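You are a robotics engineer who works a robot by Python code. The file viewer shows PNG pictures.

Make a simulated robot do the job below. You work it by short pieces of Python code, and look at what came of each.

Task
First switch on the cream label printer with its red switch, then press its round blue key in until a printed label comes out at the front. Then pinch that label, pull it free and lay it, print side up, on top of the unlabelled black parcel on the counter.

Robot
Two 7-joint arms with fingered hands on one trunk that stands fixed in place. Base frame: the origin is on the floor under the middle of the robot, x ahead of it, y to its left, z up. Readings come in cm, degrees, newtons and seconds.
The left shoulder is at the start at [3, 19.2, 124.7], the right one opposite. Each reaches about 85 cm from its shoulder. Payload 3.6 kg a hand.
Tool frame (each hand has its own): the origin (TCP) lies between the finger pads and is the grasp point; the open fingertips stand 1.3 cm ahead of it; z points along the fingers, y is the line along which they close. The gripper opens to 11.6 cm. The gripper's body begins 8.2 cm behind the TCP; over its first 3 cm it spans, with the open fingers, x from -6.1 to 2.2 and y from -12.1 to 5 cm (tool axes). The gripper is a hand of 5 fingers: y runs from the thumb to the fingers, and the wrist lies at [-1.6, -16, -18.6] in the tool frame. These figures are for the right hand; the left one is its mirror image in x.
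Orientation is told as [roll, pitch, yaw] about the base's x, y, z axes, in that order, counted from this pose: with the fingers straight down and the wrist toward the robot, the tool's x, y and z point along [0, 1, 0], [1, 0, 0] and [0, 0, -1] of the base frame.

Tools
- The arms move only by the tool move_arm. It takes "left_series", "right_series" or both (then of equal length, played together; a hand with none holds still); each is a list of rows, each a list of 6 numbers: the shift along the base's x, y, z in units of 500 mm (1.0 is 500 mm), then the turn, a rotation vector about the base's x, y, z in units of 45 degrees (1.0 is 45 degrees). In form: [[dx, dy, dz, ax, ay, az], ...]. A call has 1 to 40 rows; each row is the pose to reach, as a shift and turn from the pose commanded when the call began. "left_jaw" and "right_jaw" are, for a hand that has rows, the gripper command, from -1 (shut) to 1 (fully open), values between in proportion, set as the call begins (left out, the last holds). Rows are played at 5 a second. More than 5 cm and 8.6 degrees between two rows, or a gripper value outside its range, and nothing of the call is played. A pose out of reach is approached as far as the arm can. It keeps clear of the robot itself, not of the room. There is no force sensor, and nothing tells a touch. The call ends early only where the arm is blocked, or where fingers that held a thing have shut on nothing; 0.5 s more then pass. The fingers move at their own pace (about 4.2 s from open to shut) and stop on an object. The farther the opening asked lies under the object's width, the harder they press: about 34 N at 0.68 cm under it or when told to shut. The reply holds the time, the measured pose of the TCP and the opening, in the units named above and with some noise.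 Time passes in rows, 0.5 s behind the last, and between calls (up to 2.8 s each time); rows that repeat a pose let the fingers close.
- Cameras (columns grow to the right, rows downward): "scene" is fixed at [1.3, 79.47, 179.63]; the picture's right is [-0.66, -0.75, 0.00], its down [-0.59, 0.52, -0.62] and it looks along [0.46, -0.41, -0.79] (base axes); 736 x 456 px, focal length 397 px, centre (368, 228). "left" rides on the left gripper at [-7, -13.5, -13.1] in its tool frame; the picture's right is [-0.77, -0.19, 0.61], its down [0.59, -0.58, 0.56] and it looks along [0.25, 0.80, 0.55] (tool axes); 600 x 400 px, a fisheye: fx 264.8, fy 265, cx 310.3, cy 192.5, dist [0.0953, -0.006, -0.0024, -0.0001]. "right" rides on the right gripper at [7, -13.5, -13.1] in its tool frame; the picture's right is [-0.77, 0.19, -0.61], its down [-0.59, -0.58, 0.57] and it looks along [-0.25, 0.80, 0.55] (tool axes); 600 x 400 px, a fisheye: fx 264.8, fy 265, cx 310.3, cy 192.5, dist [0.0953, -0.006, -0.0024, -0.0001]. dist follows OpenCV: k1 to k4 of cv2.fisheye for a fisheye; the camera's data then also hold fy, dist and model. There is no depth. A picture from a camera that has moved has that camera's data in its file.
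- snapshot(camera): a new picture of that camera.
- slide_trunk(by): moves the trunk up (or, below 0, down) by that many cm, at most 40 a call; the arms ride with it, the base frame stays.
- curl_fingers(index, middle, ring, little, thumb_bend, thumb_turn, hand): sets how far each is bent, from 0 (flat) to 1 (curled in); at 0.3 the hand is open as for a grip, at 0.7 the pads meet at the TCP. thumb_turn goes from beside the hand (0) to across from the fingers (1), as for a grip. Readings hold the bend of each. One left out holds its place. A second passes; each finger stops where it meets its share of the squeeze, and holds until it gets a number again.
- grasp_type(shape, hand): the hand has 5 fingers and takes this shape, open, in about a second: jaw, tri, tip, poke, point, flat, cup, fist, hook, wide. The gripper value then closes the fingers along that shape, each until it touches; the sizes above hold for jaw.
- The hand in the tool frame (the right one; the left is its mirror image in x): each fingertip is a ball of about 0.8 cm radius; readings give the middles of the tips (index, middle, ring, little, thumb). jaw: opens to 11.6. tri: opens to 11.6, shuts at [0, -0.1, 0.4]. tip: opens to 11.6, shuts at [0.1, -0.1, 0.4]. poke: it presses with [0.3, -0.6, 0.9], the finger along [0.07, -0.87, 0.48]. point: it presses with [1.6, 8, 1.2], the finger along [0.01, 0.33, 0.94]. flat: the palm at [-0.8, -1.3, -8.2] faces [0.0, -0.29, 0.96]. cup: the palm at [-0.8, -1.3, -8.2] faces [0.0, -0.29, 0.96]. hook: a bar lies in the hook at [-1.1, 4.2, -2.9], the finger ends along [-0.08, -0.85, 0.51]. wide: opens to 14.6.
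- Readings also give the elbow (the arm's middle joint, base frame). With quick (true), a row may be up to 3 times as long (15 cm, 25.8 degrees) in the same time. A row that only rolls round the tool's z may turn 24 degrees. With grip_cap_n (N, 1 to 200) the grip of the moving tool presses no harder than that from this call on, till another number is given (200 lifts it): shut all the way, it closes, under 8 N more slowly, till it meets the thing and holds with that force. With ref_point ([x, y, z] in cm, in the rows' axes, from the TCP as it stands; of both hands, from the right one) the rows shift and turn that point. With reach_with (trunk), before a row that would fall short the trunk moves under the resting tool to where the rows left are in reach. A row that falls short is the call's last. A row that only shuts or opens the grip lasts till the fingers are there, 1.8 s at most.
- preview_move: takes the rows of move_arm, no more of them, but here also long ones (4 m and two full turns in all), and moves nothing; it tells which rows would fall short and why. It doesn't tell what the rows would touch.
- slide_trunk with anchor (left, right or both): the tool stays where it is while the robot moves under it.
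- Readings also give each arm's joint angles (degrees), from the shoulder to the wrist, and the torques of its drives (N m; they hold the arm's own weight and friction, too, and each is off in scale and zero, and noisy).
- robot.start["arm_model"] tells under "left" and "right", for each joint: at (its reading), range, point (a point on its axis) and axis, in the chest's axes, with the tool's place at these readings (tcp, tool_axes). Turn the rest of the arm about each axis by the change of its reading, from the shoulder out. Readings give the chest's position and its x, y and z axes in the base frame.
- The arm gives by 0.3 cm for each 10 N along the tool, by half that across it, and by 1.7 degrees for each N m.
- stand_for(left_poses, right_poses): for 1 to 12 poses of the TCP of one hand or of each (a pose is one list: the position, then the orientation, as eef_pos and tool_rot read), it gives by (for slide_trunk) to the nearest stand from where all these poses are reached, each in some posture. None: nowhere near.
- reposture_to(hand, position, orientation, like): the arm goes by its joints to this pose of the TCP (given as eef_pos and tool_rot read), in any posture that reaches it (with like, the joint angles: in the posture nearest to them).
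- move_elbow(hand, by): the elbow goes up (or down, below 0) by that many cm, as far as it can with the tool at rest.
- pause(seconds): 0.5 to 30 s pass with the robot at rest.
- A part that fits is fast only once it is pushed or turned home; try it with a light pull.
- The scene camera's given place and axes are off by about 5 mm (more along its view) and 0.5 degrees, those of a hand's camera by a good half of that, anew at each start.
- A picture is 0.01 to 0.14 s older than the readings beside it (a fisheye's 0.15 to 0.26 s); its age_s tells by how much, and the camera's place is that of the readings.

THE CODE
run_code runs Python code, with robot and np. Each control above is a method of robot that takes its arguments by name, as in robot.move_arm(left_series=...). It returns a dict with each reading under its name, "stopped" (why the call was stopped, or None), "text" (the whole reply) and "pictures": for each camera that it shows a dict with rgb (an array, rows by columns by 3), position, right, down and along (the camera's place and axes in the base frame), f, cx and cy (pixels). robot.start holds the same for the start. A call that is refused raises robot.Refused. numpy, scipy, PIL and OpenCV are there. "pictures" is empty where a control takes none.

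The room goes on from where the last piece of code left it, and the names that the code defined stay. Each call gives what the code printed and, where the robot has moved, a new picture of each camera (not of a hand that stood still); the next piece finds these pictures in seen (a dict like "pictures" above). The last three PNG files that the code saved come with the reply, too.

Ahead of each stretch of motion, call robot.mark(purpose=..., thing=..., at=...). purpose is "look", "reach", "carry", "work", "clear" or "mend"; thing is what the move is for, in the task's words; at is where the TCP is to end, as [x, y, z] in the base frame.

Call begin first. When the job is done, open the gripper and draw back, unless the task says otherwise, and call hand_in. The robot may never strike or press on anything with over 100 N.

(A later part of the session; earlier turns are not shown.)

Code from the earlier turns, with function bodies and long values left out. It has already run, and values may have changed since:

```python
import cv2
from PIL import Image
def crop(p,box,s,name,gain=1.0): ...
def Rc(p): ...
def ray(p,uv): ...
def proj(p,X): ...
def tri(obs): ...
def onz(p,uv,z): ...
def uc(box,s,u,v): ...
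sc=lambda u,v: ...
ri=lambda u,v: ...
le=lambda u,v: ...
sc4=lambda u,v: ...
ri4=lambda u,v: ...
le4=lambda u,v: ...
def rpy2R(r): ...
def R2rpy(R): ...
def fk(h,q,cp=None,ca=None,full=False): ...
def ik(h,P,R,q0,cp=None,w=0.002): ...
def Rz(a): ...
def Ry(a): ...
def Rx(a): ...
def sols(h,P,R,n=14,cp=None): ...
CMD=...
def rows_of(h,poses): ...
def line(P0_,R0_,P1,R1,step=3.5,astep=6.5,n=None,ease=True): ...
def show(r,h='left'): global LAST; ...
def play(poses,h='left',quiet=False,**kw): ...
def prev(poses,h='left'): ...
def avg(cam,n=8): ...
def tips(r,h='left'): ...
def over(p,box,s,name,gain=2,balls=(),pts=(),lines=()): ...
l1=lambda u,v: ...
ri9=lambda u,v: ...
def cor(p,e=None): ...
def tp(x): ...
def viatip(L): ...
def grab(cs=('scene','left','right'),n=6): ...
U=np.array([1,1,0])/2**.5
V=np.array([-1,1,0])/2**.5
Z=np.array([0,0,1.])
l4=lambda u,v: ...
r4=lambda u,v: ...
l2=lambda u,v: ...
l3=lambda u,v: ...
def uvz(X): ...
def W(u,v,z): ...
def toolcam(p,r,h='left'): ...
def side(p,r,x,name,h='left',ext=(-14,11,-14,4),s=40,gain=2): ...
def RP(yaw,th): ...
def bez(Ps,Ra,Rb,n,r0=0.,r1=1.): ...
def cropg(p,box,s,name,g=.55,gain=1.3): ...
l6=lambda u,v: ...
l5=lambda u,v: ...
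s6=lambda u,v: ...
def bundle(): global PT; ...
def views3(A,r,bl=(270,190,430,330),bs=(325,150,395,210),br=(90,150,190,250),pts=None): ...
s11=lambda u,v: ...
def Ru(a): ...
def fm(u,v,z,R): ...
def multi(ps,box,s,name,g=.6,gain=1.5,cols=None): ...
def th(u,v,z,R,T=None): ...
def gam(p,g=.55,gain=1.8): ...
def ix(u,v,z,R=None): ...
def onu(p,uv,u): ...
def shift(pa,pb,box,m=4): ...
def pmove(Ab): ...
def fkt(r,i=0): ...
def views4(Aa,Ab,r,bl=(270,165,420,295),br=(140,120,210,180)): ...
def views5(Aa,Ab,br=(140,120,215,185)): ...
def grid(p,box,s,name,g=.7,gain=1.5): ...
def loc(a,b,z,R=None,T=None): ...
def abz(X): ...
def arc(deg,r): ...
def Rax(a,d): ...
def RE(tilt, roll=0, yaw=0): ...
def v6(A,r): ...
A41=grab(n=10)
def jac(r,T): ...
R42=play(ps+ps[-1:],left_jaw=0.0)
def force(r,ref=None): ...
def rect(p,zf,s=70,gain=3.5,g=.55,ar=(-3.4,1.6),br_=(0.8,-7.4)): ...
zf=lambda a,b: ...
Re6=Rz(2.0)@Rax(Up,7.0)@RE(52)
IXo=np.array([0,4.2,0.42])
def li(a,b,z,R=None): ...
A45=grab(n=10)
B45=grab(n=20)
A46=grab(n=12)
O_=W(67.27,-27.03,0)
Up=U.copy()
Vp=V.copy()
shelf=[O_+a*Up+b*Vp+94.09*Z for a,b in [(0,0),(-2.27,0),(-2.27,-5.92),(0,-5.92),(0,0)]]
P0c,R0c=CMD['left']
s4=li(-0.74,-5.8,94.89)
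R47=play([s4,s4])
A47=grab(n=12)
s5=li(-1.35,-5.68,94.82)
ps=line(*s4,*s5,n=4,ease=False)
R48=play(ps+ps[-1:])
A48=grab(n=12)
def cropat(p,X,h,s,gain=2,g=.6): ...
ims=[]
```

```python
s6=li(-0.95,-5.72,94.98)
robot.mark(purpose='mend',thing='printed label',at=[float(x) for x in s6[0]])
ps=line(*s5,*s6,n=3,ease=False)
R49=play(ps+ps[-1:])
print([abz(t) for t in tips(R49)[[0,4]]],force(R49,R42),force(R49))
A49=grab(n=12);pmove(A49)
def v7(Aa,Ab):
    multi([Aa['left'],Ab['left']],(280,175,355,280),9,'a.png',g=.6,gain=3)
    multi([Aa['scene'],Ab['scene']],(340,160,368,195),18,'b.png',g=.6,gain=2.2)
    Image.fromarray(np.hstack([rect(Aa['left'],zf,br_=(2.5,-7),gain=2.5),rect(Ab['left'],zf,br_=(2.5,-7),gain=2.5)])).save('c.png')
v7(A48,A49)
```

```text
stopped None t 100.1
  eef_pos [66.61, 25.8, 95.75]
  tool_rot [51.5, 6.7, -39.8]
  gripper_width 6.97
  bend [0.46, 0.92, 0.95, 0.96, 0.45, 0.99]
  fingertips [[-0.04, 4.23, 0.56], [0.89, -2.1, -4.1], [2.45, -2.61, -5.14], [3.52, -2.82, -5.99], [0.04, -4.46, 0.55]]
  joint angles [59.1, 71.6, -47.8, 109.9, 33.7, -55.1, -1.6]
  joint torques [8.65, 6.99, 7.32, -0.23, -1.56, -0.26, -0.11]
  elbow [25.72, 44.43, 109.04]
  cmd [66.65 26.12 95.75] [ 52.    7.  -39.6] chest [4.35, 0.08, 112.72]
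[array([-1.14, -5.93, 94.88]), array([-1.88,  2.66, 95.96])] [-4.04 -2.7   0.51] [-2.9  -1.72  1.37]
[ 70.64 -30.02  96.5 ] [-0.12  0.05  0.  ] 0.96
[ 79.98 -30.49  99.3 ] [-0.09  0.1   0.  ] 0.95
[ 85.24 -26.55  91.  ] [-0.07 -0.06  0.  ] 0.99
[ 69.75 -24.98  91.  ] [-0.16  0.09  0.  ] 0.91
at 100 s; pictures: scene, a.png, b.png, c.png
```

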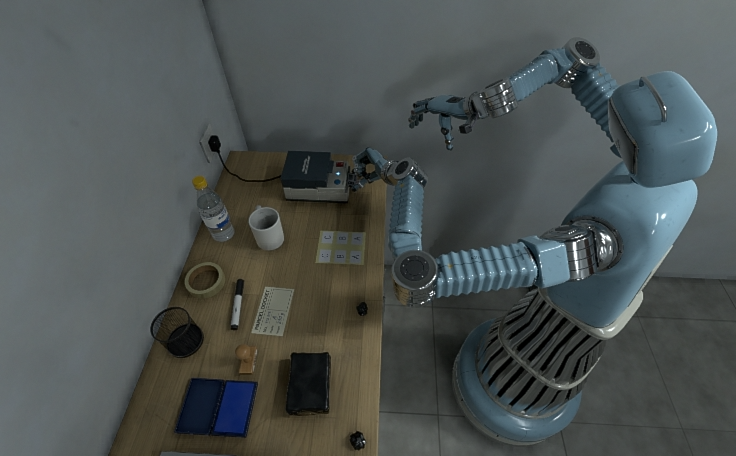

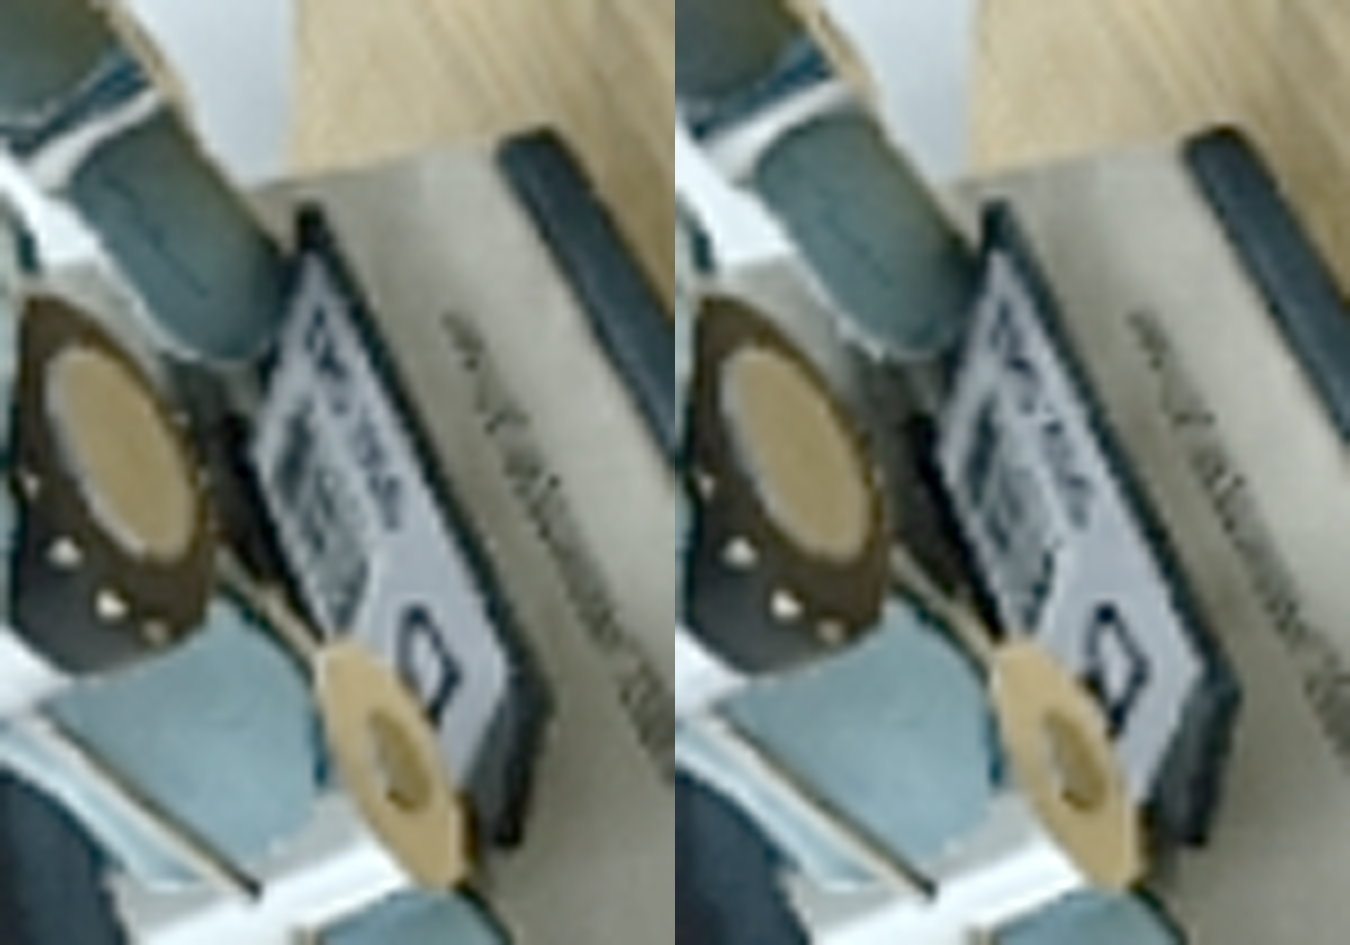

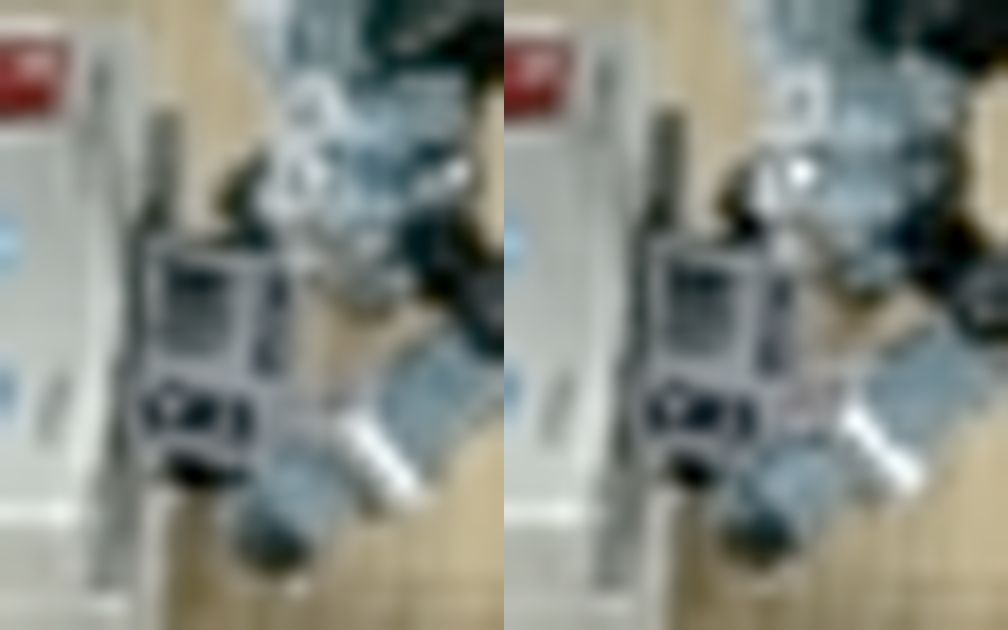

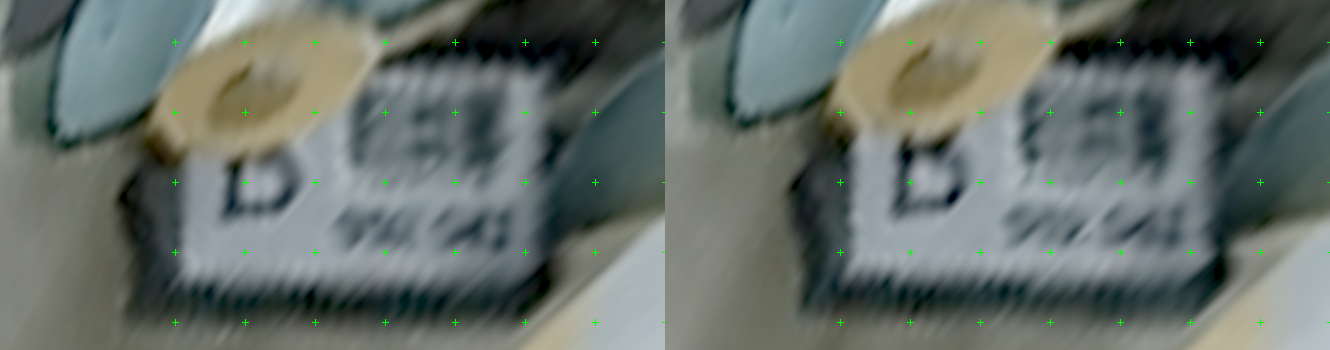

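```python
s7=li(-1.05,-5.68,95.10)
R50=play([s7,s7,s7])
print([abz(t) for t in tips(R50)[[0,4]]],force(R50,R42),force(R50))
A50=grab(n=12);pmove(A50)
v7(A49,A50)
```

```text
stopped None t 101.8
  eef_pos [66.57, 26.01, 95.88]
  tool_rot [52.0, 7.0, -39.8]
  gripper_width 7.01
  bend [0.46, 0.92, 0.95, 0.96, 0.46, 0.99]
  fingertips [[-0.05, 4.17, 0.48], [0.89, -2.1, -4.1], [2.45, -2.61, -5.14], [3.52, -2.82, -5.99], [0.04, -4.46, 0.55]]
  joint angles [59.1, 71.9, -47.7, 110.4, 33.5, -55.4, -1.7]
  joint torques [9.47, 5.07, 8.0, 1.65, -1.45, 0.68, 0.0]
  elbow [25.62, 44.94, 109.43]
  cmd [66.56 26.08 95.87] [ 52.    7.  -39.6] chest [4.35, 0.13, 112.72]
[array([-1.09, -5.7 , 95.04]), array([-1.75,  2.84, 96.12])] [-1.07  0.21 -0.56] [0.07 1.19 0.31]
[ 70.64 -30.02  96.5 ] [-0.09  0.16  0.  ] 0.95
[ 79.98 -30.49  99.3 ] [-0.09  0.1   0.  ] 0.95
[ 85.24 -26.55  91.  ] [-0.07 -0.06  0.  ] 0.99
[ 69.75 -24.98  91.  ] [-0.17  0.2  -0.  ] 0.91
at 102 s; pictures: scene, a.png, b.png, c.png
```

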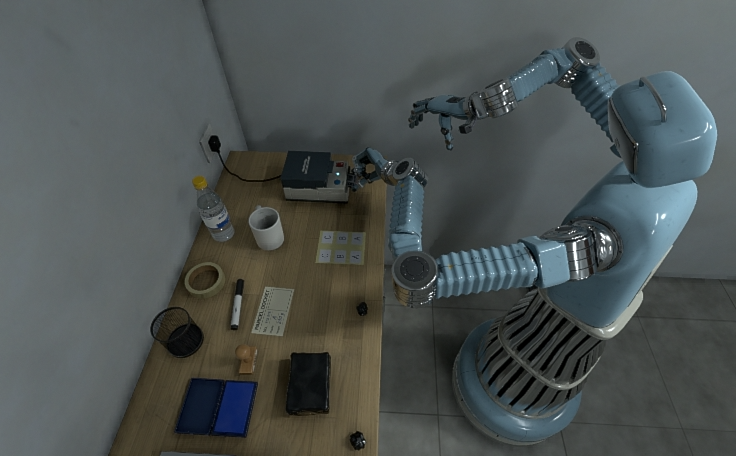

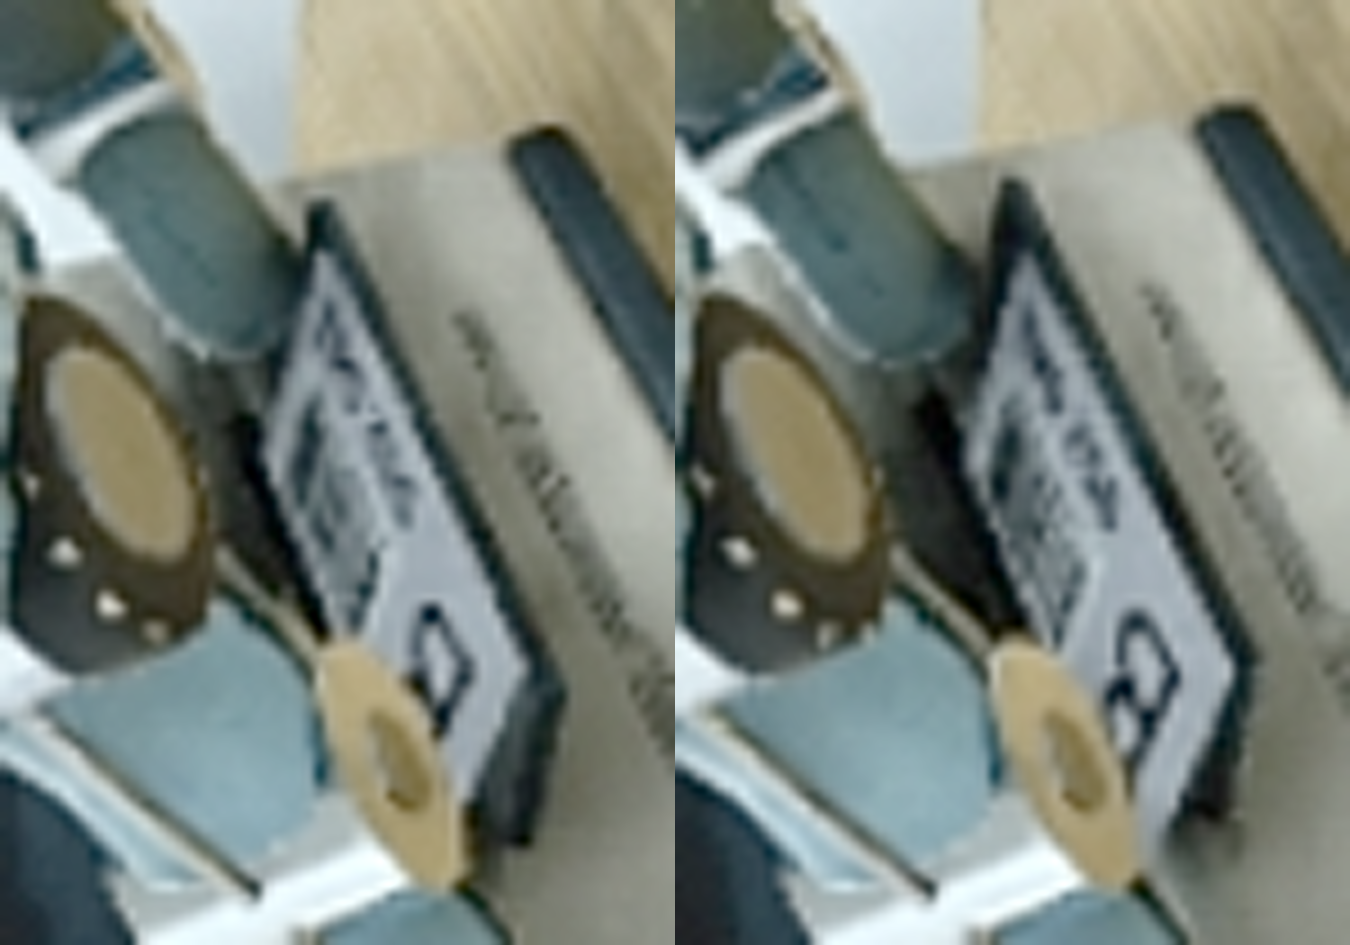

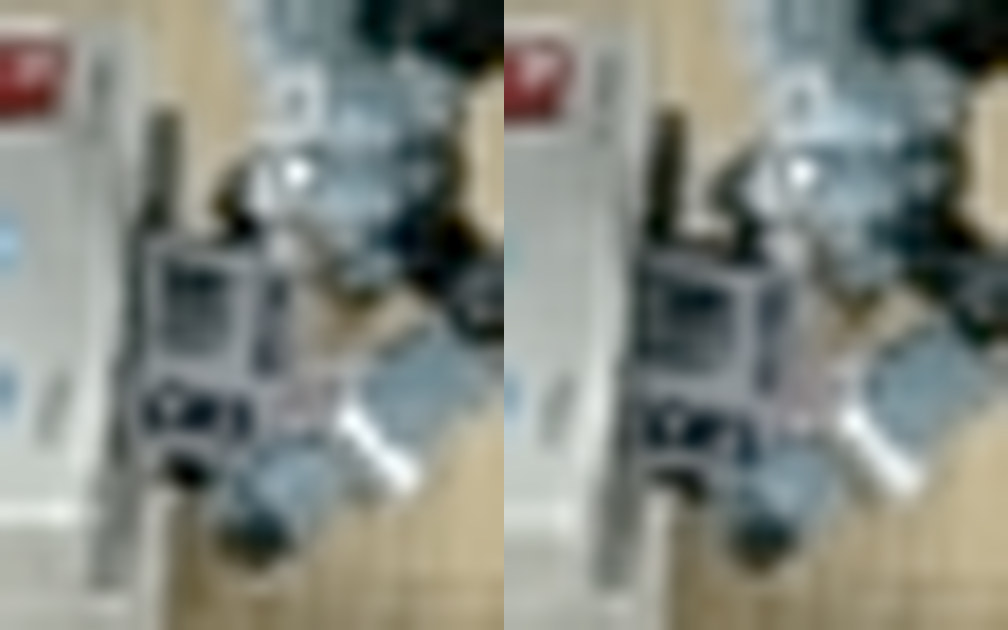

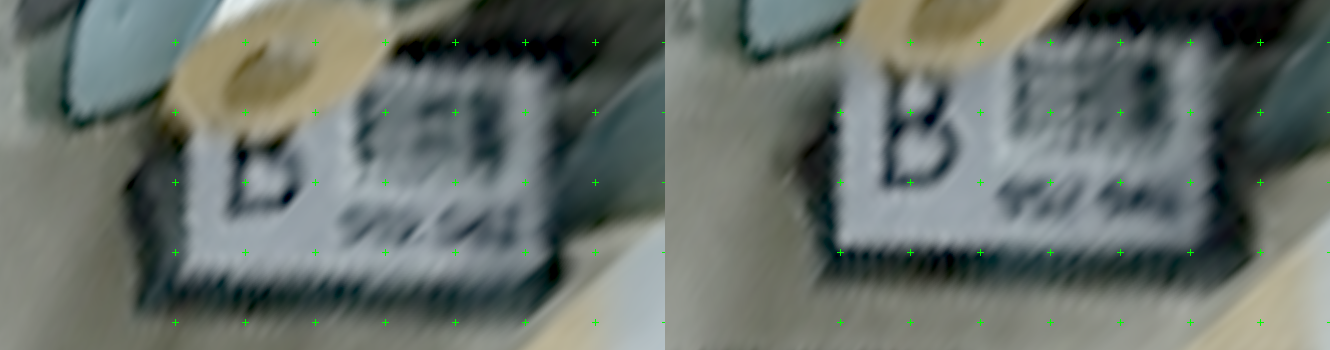

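```python
O_=W(67.22,-26.85,0)
s8=li(-0.95,-4.9,95.09)
print(abz(CMD['left'][0]+Re6@IXo))
robot.mark(purpose='mend',thing='printed label',at=[float(x) for x in s8[0]])
ps=line(*s7,*s8,n=4,ease=False)
R51=play(ps+ps[-1:])
print([abz(t) for t in tips(R51)[[0,4]]],force(R51,R50))
A51=grab(n=12);pmove(A51)
v7(A50,A51)
```

```text
[-1.   -5.86 95.1 ]
stopped None t 103.1
  eef_pos [65.83, 26.71, 95.88]
  tool_rot [52.0, 6.9, -39.8]
  gripper_width 7.01
  bend [0.46, 0.92, 0.95, 0.96, 0.46, 0.99]
  fingertips [[-0.05, 4.17, 0.48], [0.89, -2.1, -4.1], [2.45, -2.61, -5.14], [3.52, -2.82, -5.99], [0.04, -4.46, 0.55]]
  joint angles [57.8, 73.6, -47.2, 111.7, 33.7, -54.7, -1.2]
  joint torques [8.77, 5.92, 7.95, 1.62, -1.52, 0.63, -0.02]
  elbow [24.91, 45.07, 109.65]
  cmd [65.91 26.79 95.86] [ 52.    7.  -39.6] chest [4.35, 0.12, 112.72]
[array([-1.07, -4.86, 95.05]), array([-1.73,  3.68, 96.11])] [-0.09 -1.04  0.02]
[ 70.64 -30.02  96.5 ] [-0.09  0.16  0.  ] 0.94
[ 79.98 -30.49  99.3 ] [-0.09  0.1   0.  ] 0.95
[ 85.24 -26.55  91.  ] [-0.07 -0.06  0.  ] 0.99
[ 69.75 -24.98  91.  ] [-0.06  0.2   0.  ] 0.89
at 103 s; pictures: scene, left, a.png, b.png, c.png
```

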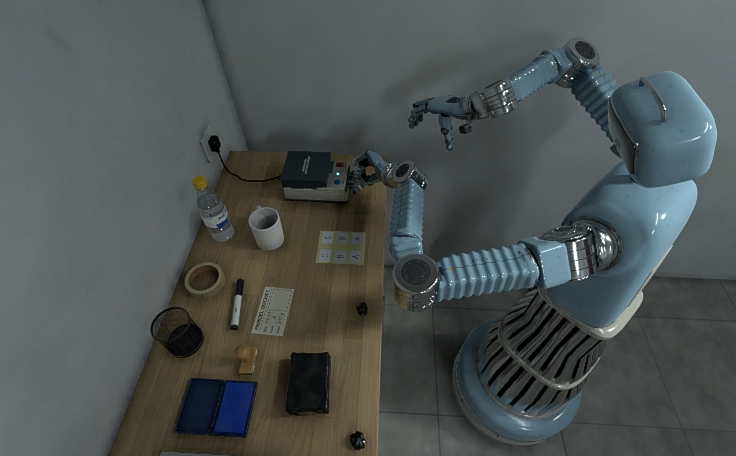

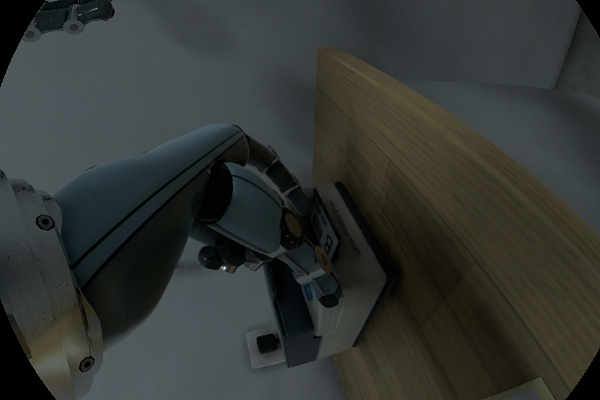

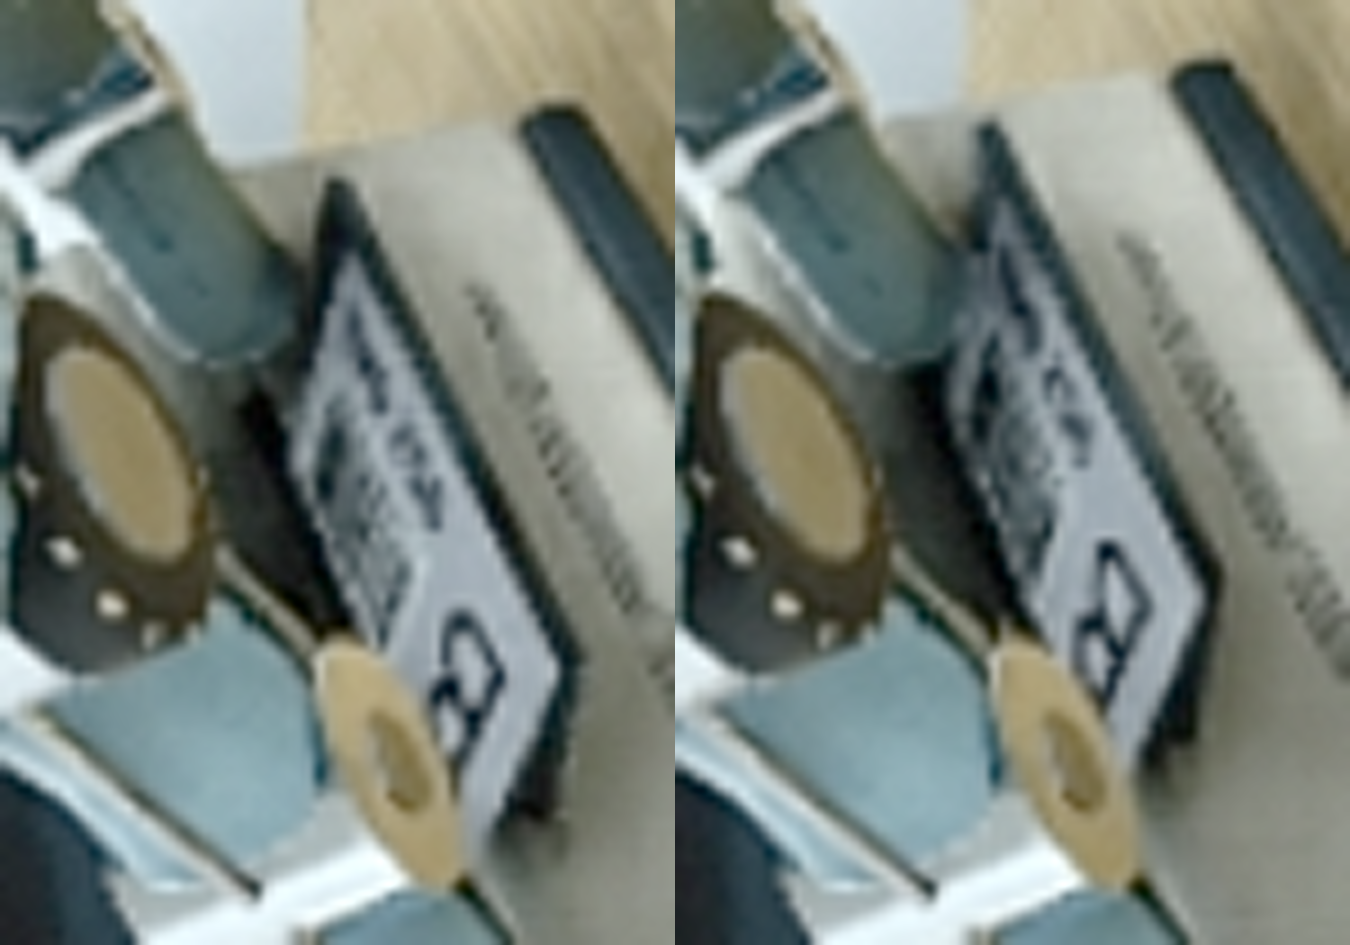

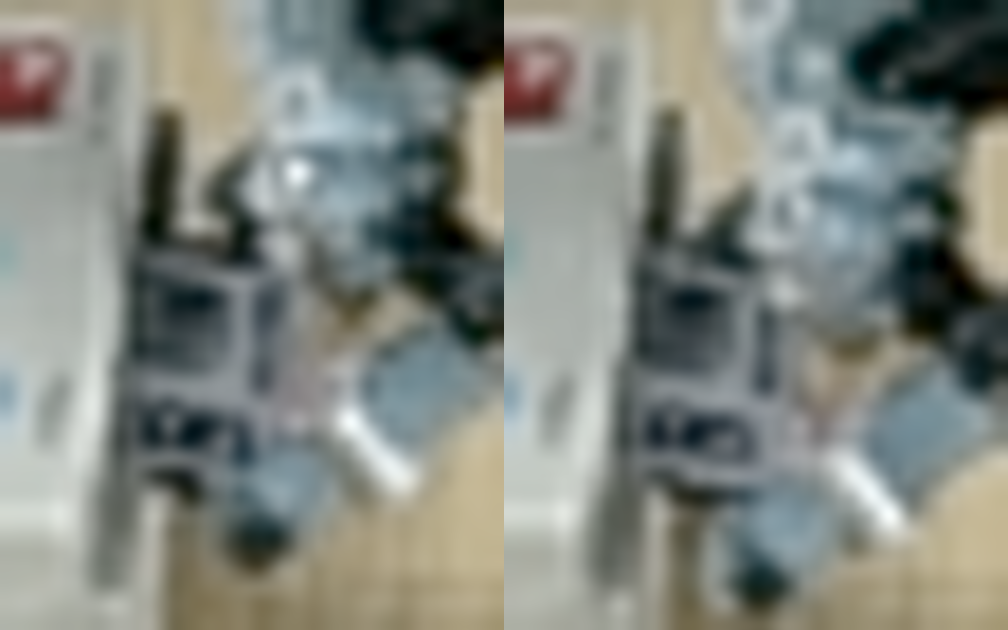

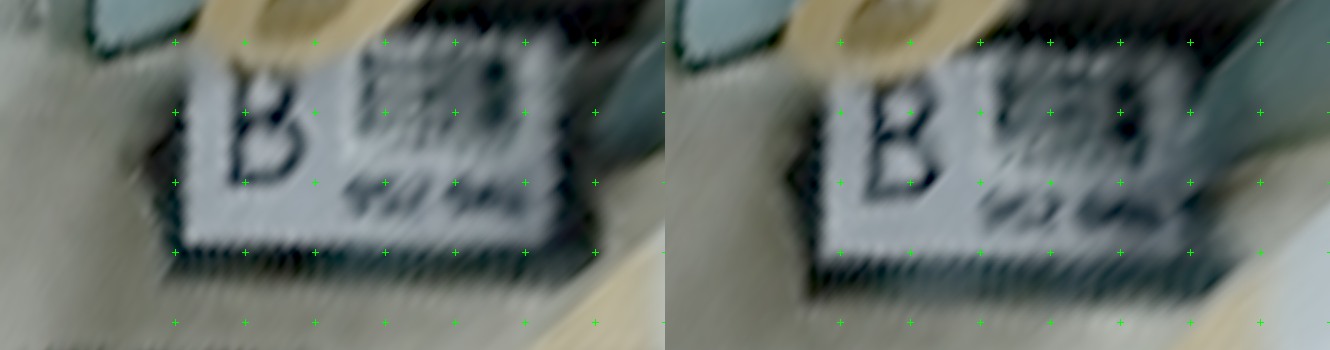

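```python
s9=li(-0.9,-4.2,95.05)
robot.mark(purpose='mend',thing='printed label',at=[float(x) for x in s9[0]])
ps=line(*s8,*s9,n=3,ease=False)
R52=play(ps+ps[-1:])
print([abz(t) for t in tips(R52)[[0,4]]],force(R52,R51))
A52=grab(n=12);pmove(A52)
v7(A51,A52)
```

```text
stopped None t 104.3
  eef_pos [65.49, 27.03, 95.78]
  tool_rot [52.1, 6.7, -39.9]
  gripper_width 7.27
  bend [0.44, 0.92, 0.95, 0.96, 0.46, 0.99]
  fingertips [[0.08, 4.5, 0.49], [0.89, -2.1, -4.1], [2.45, -2.61, -5.14], [3.52, -2.82, -5.99], [0.04, -4.46, 0.55]]
  joint angles [57.0, 74.7, -46.8, 112.5, 33.6, -54.0, -0.9]
  joint torques [7.78, 6.02, 6.97, 1.03, -1.07, -0.15, -0.02]
  elbow [24.58, 45.75, 109.8]
  cmd [65.45 27.32 95.82] [ 52.    7.  -39.6] chest [4.38, 0.09, 112.72]
[array([-0.97, -4.73, 95.02]), array([-1.74,  4.14, 96.  ])] [ 0.4  -2.59  1.65]
[ 70.64 -30.02  96.5 ] [-0.09  0.16  0.  ] 0.94
[ 79.98 -30.49  99.3 ] [-0.09  0.1   0.  ] 0.95
[ 85.24 -26.55  91.  ] [-0.03 -0.05  0.  ] 0.99
[ 69.75 -24.98  91.  ] [-0.06  0.2   0.  ] 0.89
at 104 s; pictures: scene, left, a.png, b.png, c.png
```

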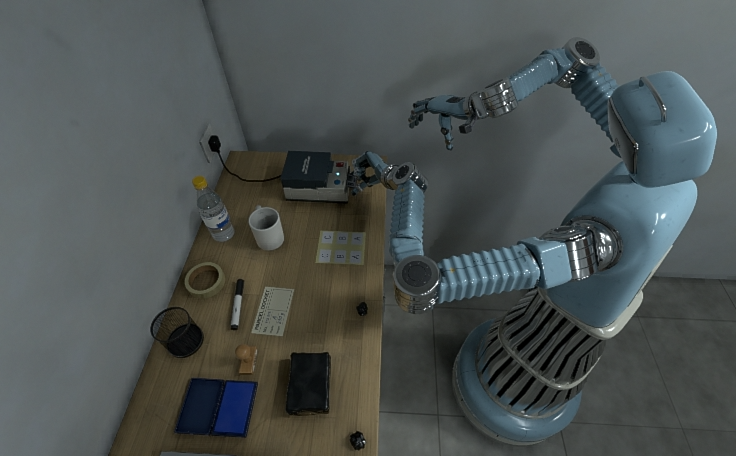

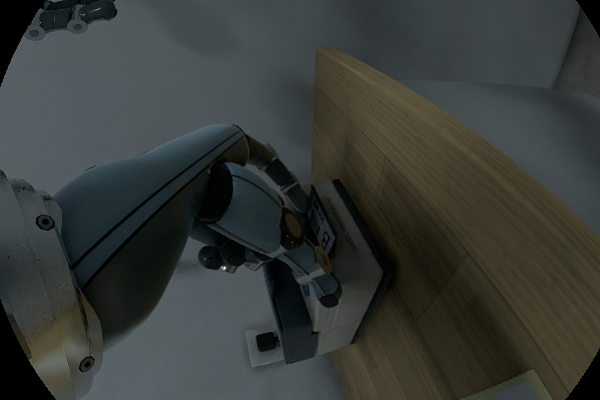

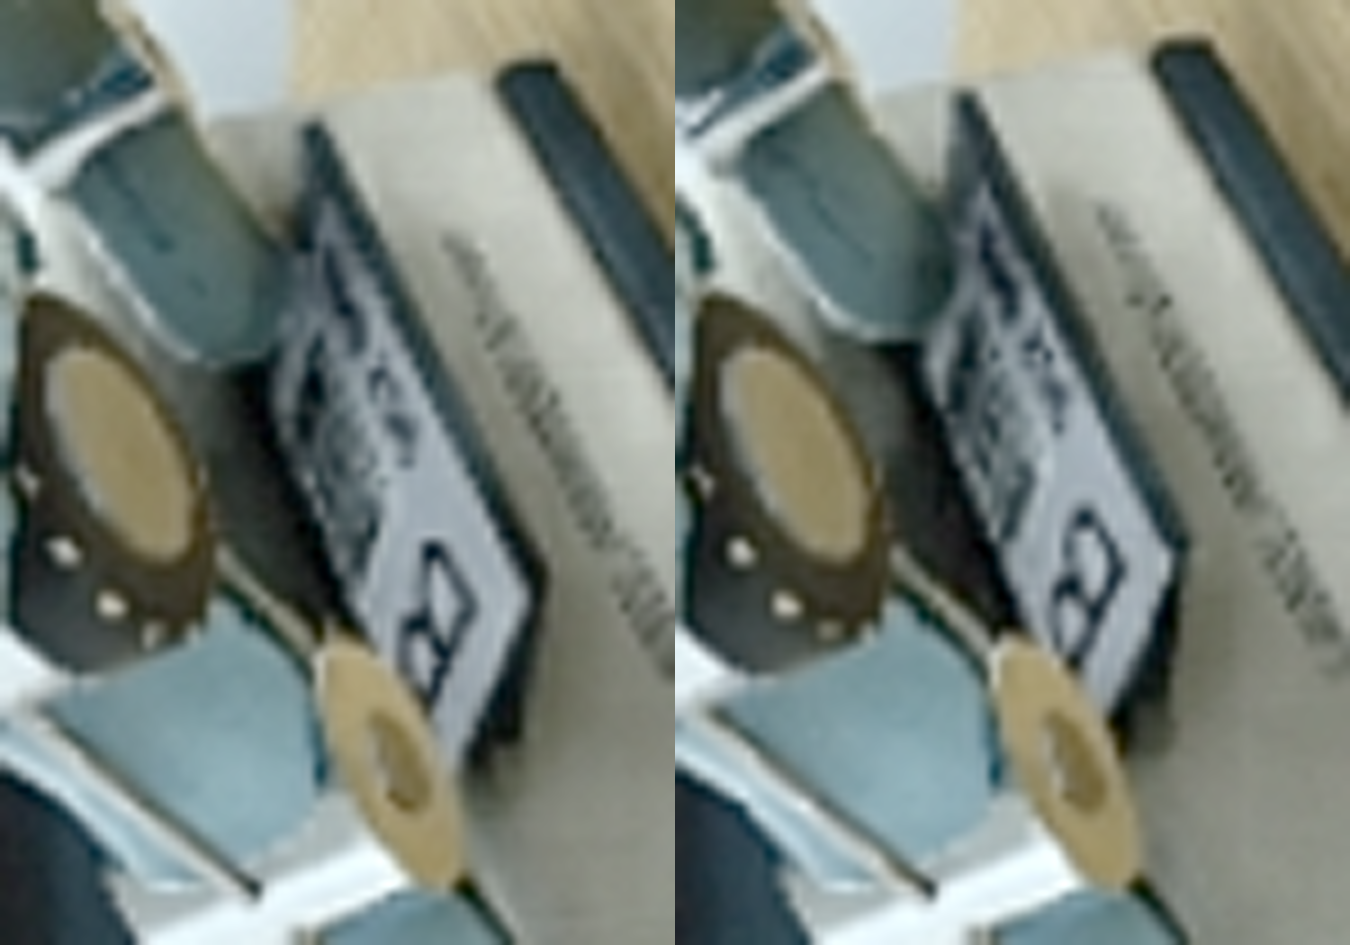

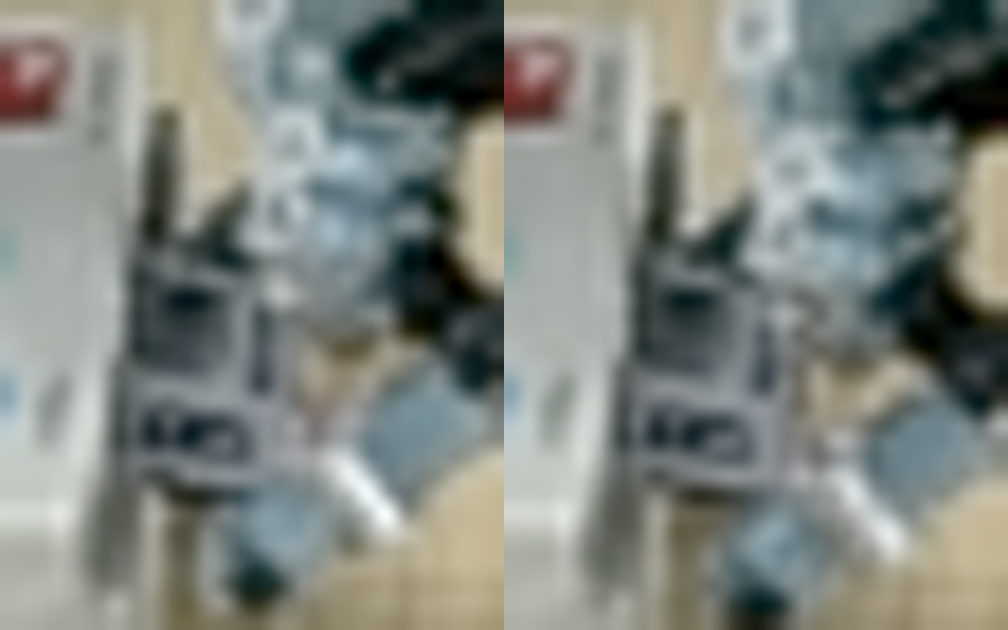

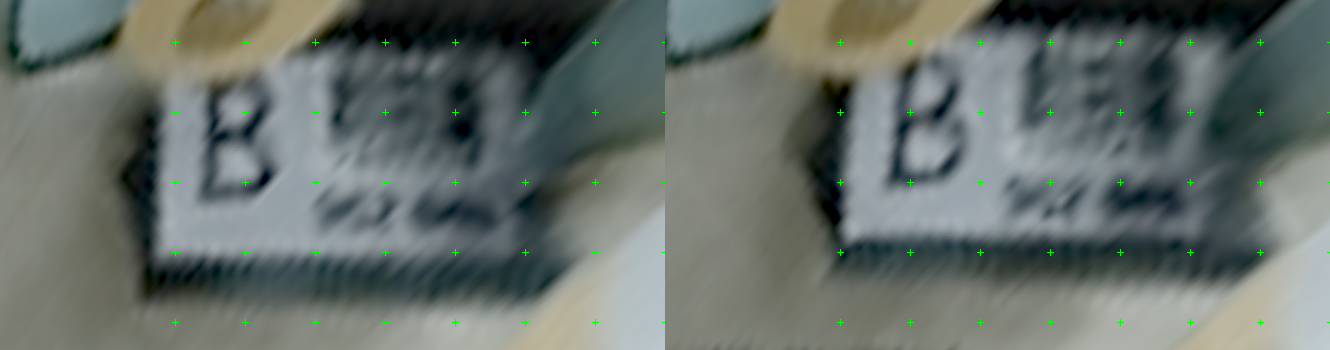

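```python
s10=li(-1.65,-4.02,95.06)
robot.mark(purpose='mend',thing='printed label',at=[float(x) for x in s10[0]])
ps=line(*s9,*s10,n=4,ease=False)
R53=play(ps+ps[-1:])
print([abz(t) for t in tips(R53)[[0,4]]],force(R53,R51))
A53=grab(n=12);pmove(A53)
v7(A52,A53)
```

```text
stopped None t 105.8
  eef_pos [64.71, 26.61, 95.84]
  tool_rot [52.0, 6.6, -40.0]
  gripper_width 6.99
  bend [0.46, 0.92, 0.95, 0.96, 0.46, 0.99]
  fingertips [[0.05, 4.19, 0.47], [0.89, -2.1, -4.1], [2.45, -2.61, -5.14], [3.52, -2.82, -5.99], [0.04, -4.46, 0.55]]
  joint angles [56.5, 75.1, -46.5, 114.4, 33.3, -54.8, 0.0]
  joint torques [7.57, 6.9, 7.3, 0.24, -1.59, -0.26, -0.09]
  elbow [24.17, 45.78, 110.11]
  cmd [64.79 26.92 95.83] [ 52.    7.  -39.6] chest [4.34, 0.09, 112.72]
[array([-1.89, -4.17, 95.11]), array([-2.58,  4.4 , 96.05])] [-2.3  -2.36  1.43]
[ 70.64 -30.02  96.5 ] [-0.09  0.16  0.  ] 0.95
[ 79.98 -30.49  99.3 ] [-0.06  0.16  0.  ] 0.95
[ 85.24 -26.55  91.  ] [-0.03 -0.05  0.  ] 0.99
[ 69.75 -24.98  91.  ] [0.01 0.26 0.  ] 0.92
at 106 s; pictures: scene, left, a.png, b.png, c.png
```

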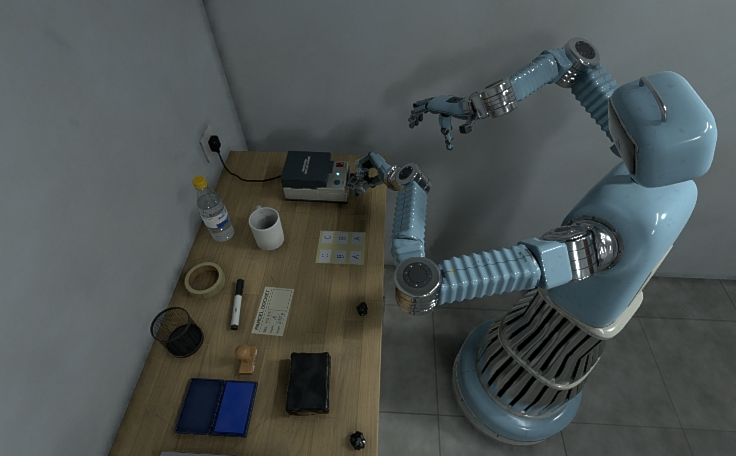

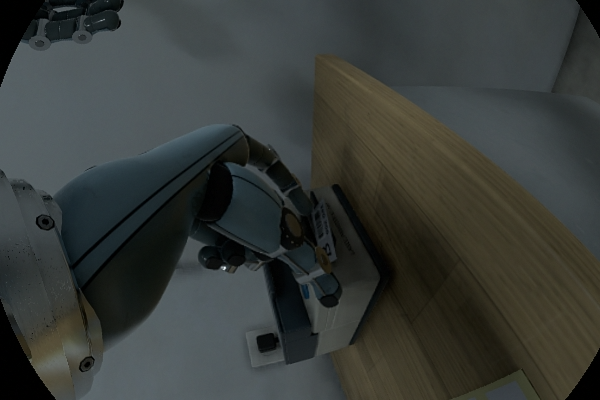

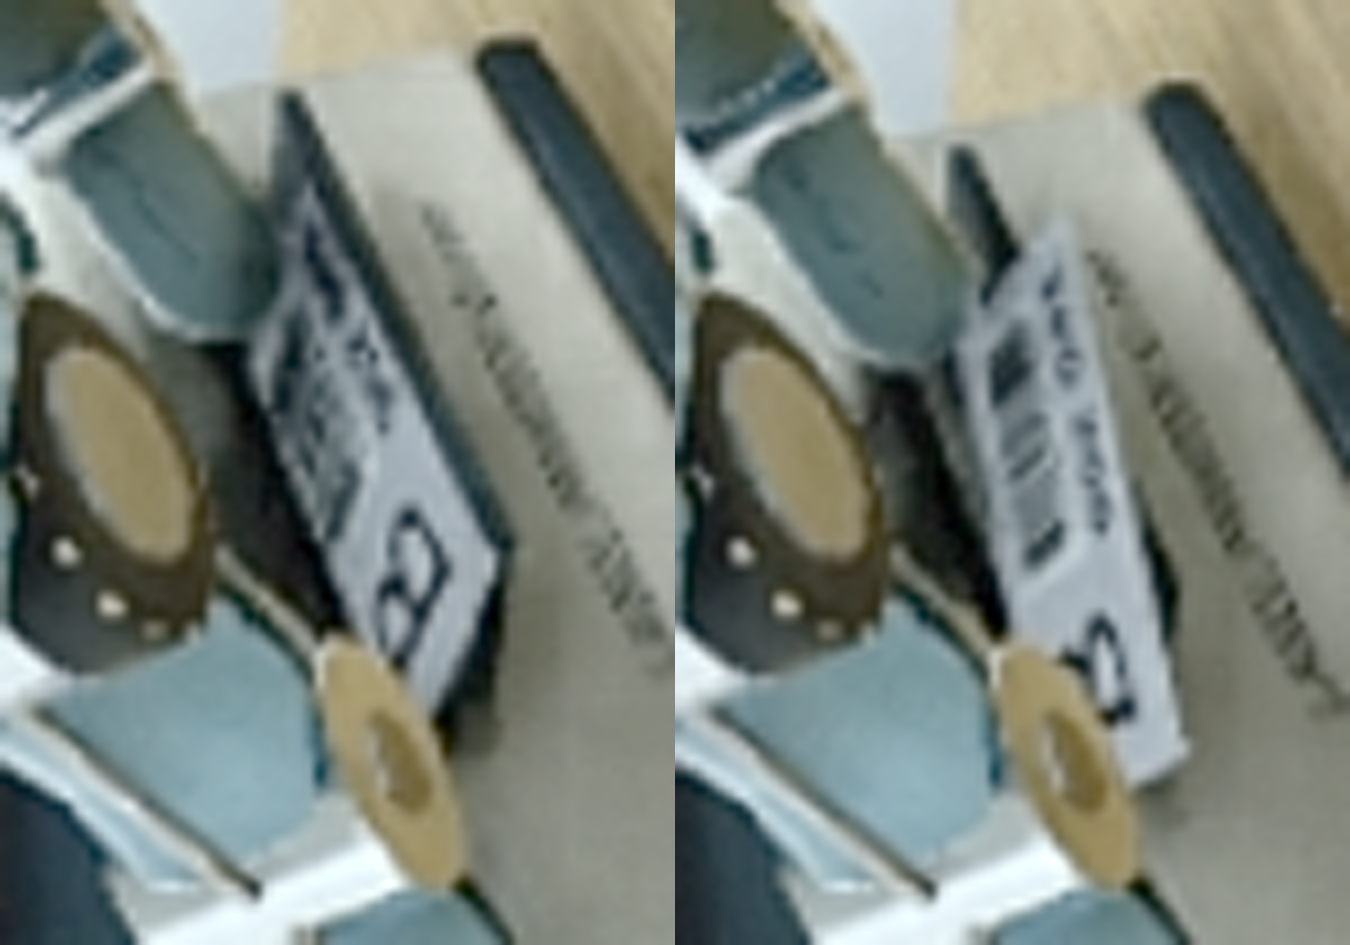

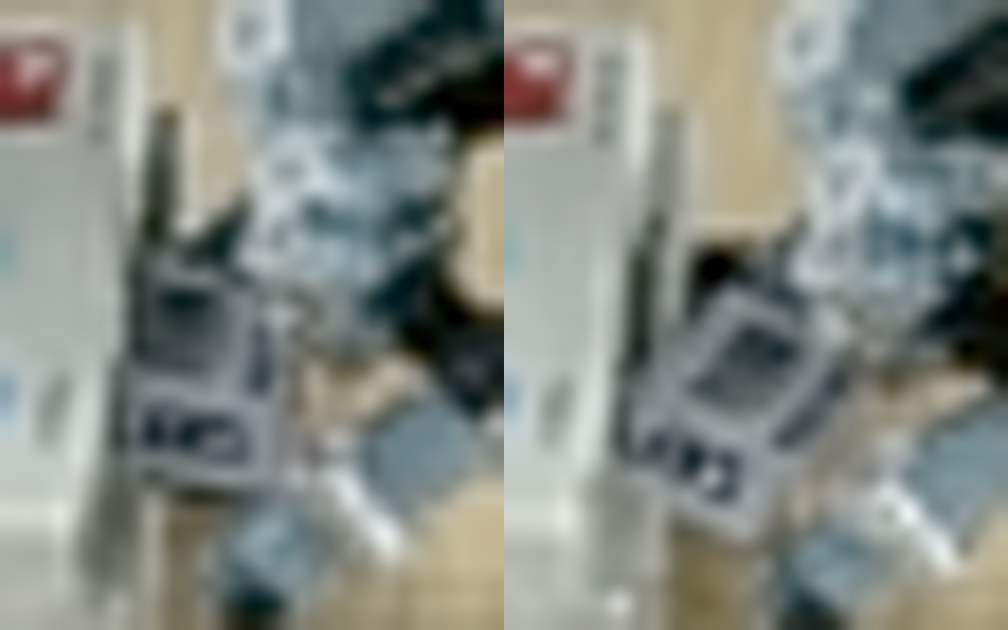

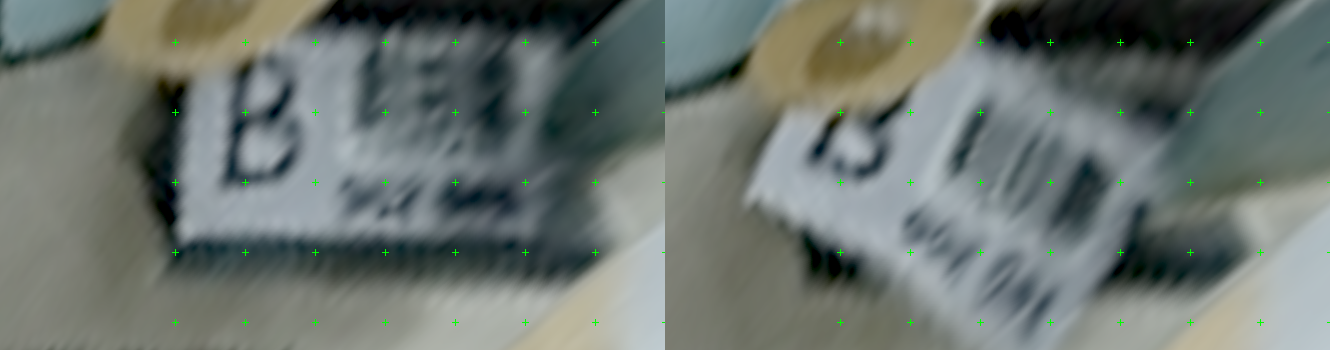

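```python
shelf=[O_+a*Up+b*Vp+94.05*Z for a,b in [(0,0),(-2.27,0),(-2.27,-5.92),(0,-5.92),(0,0)]]
SH=[shelf[1],shelf[2],O_+.65*Up-6*Vp+94.72*Z,O_+.65*Up-.08*Vp+94.72*Z]
B53=grab(n=20)
over(gam(B53['left'],.6,3.0),(290,180,350,272),12,'a.png',gain=1,balls=tips(R53)[[0]],lines=[shelf])
over(gam(B53['scene'],.6,2.2),(340,165,368,197),26,'b.png',gain=1,balls=tips(R53)[[0]],lines=[shelf])
Image.fromarray(np.hstack([rect(B53['left'],lambda a,b:94.05+(a+2.27)*.14,ar=(-4.6,1.6),br_=(2.5,-7),gain=2.5),rect(B53['scene'],lambda a,b:94.05+(a+2.27)*.14,ar=(-4.6,1.6),br_=(2.5,-7),gain=2.2)])).save('c.png')
```

```text
at 106 s; pictures: a.png, b.png, c.png
```

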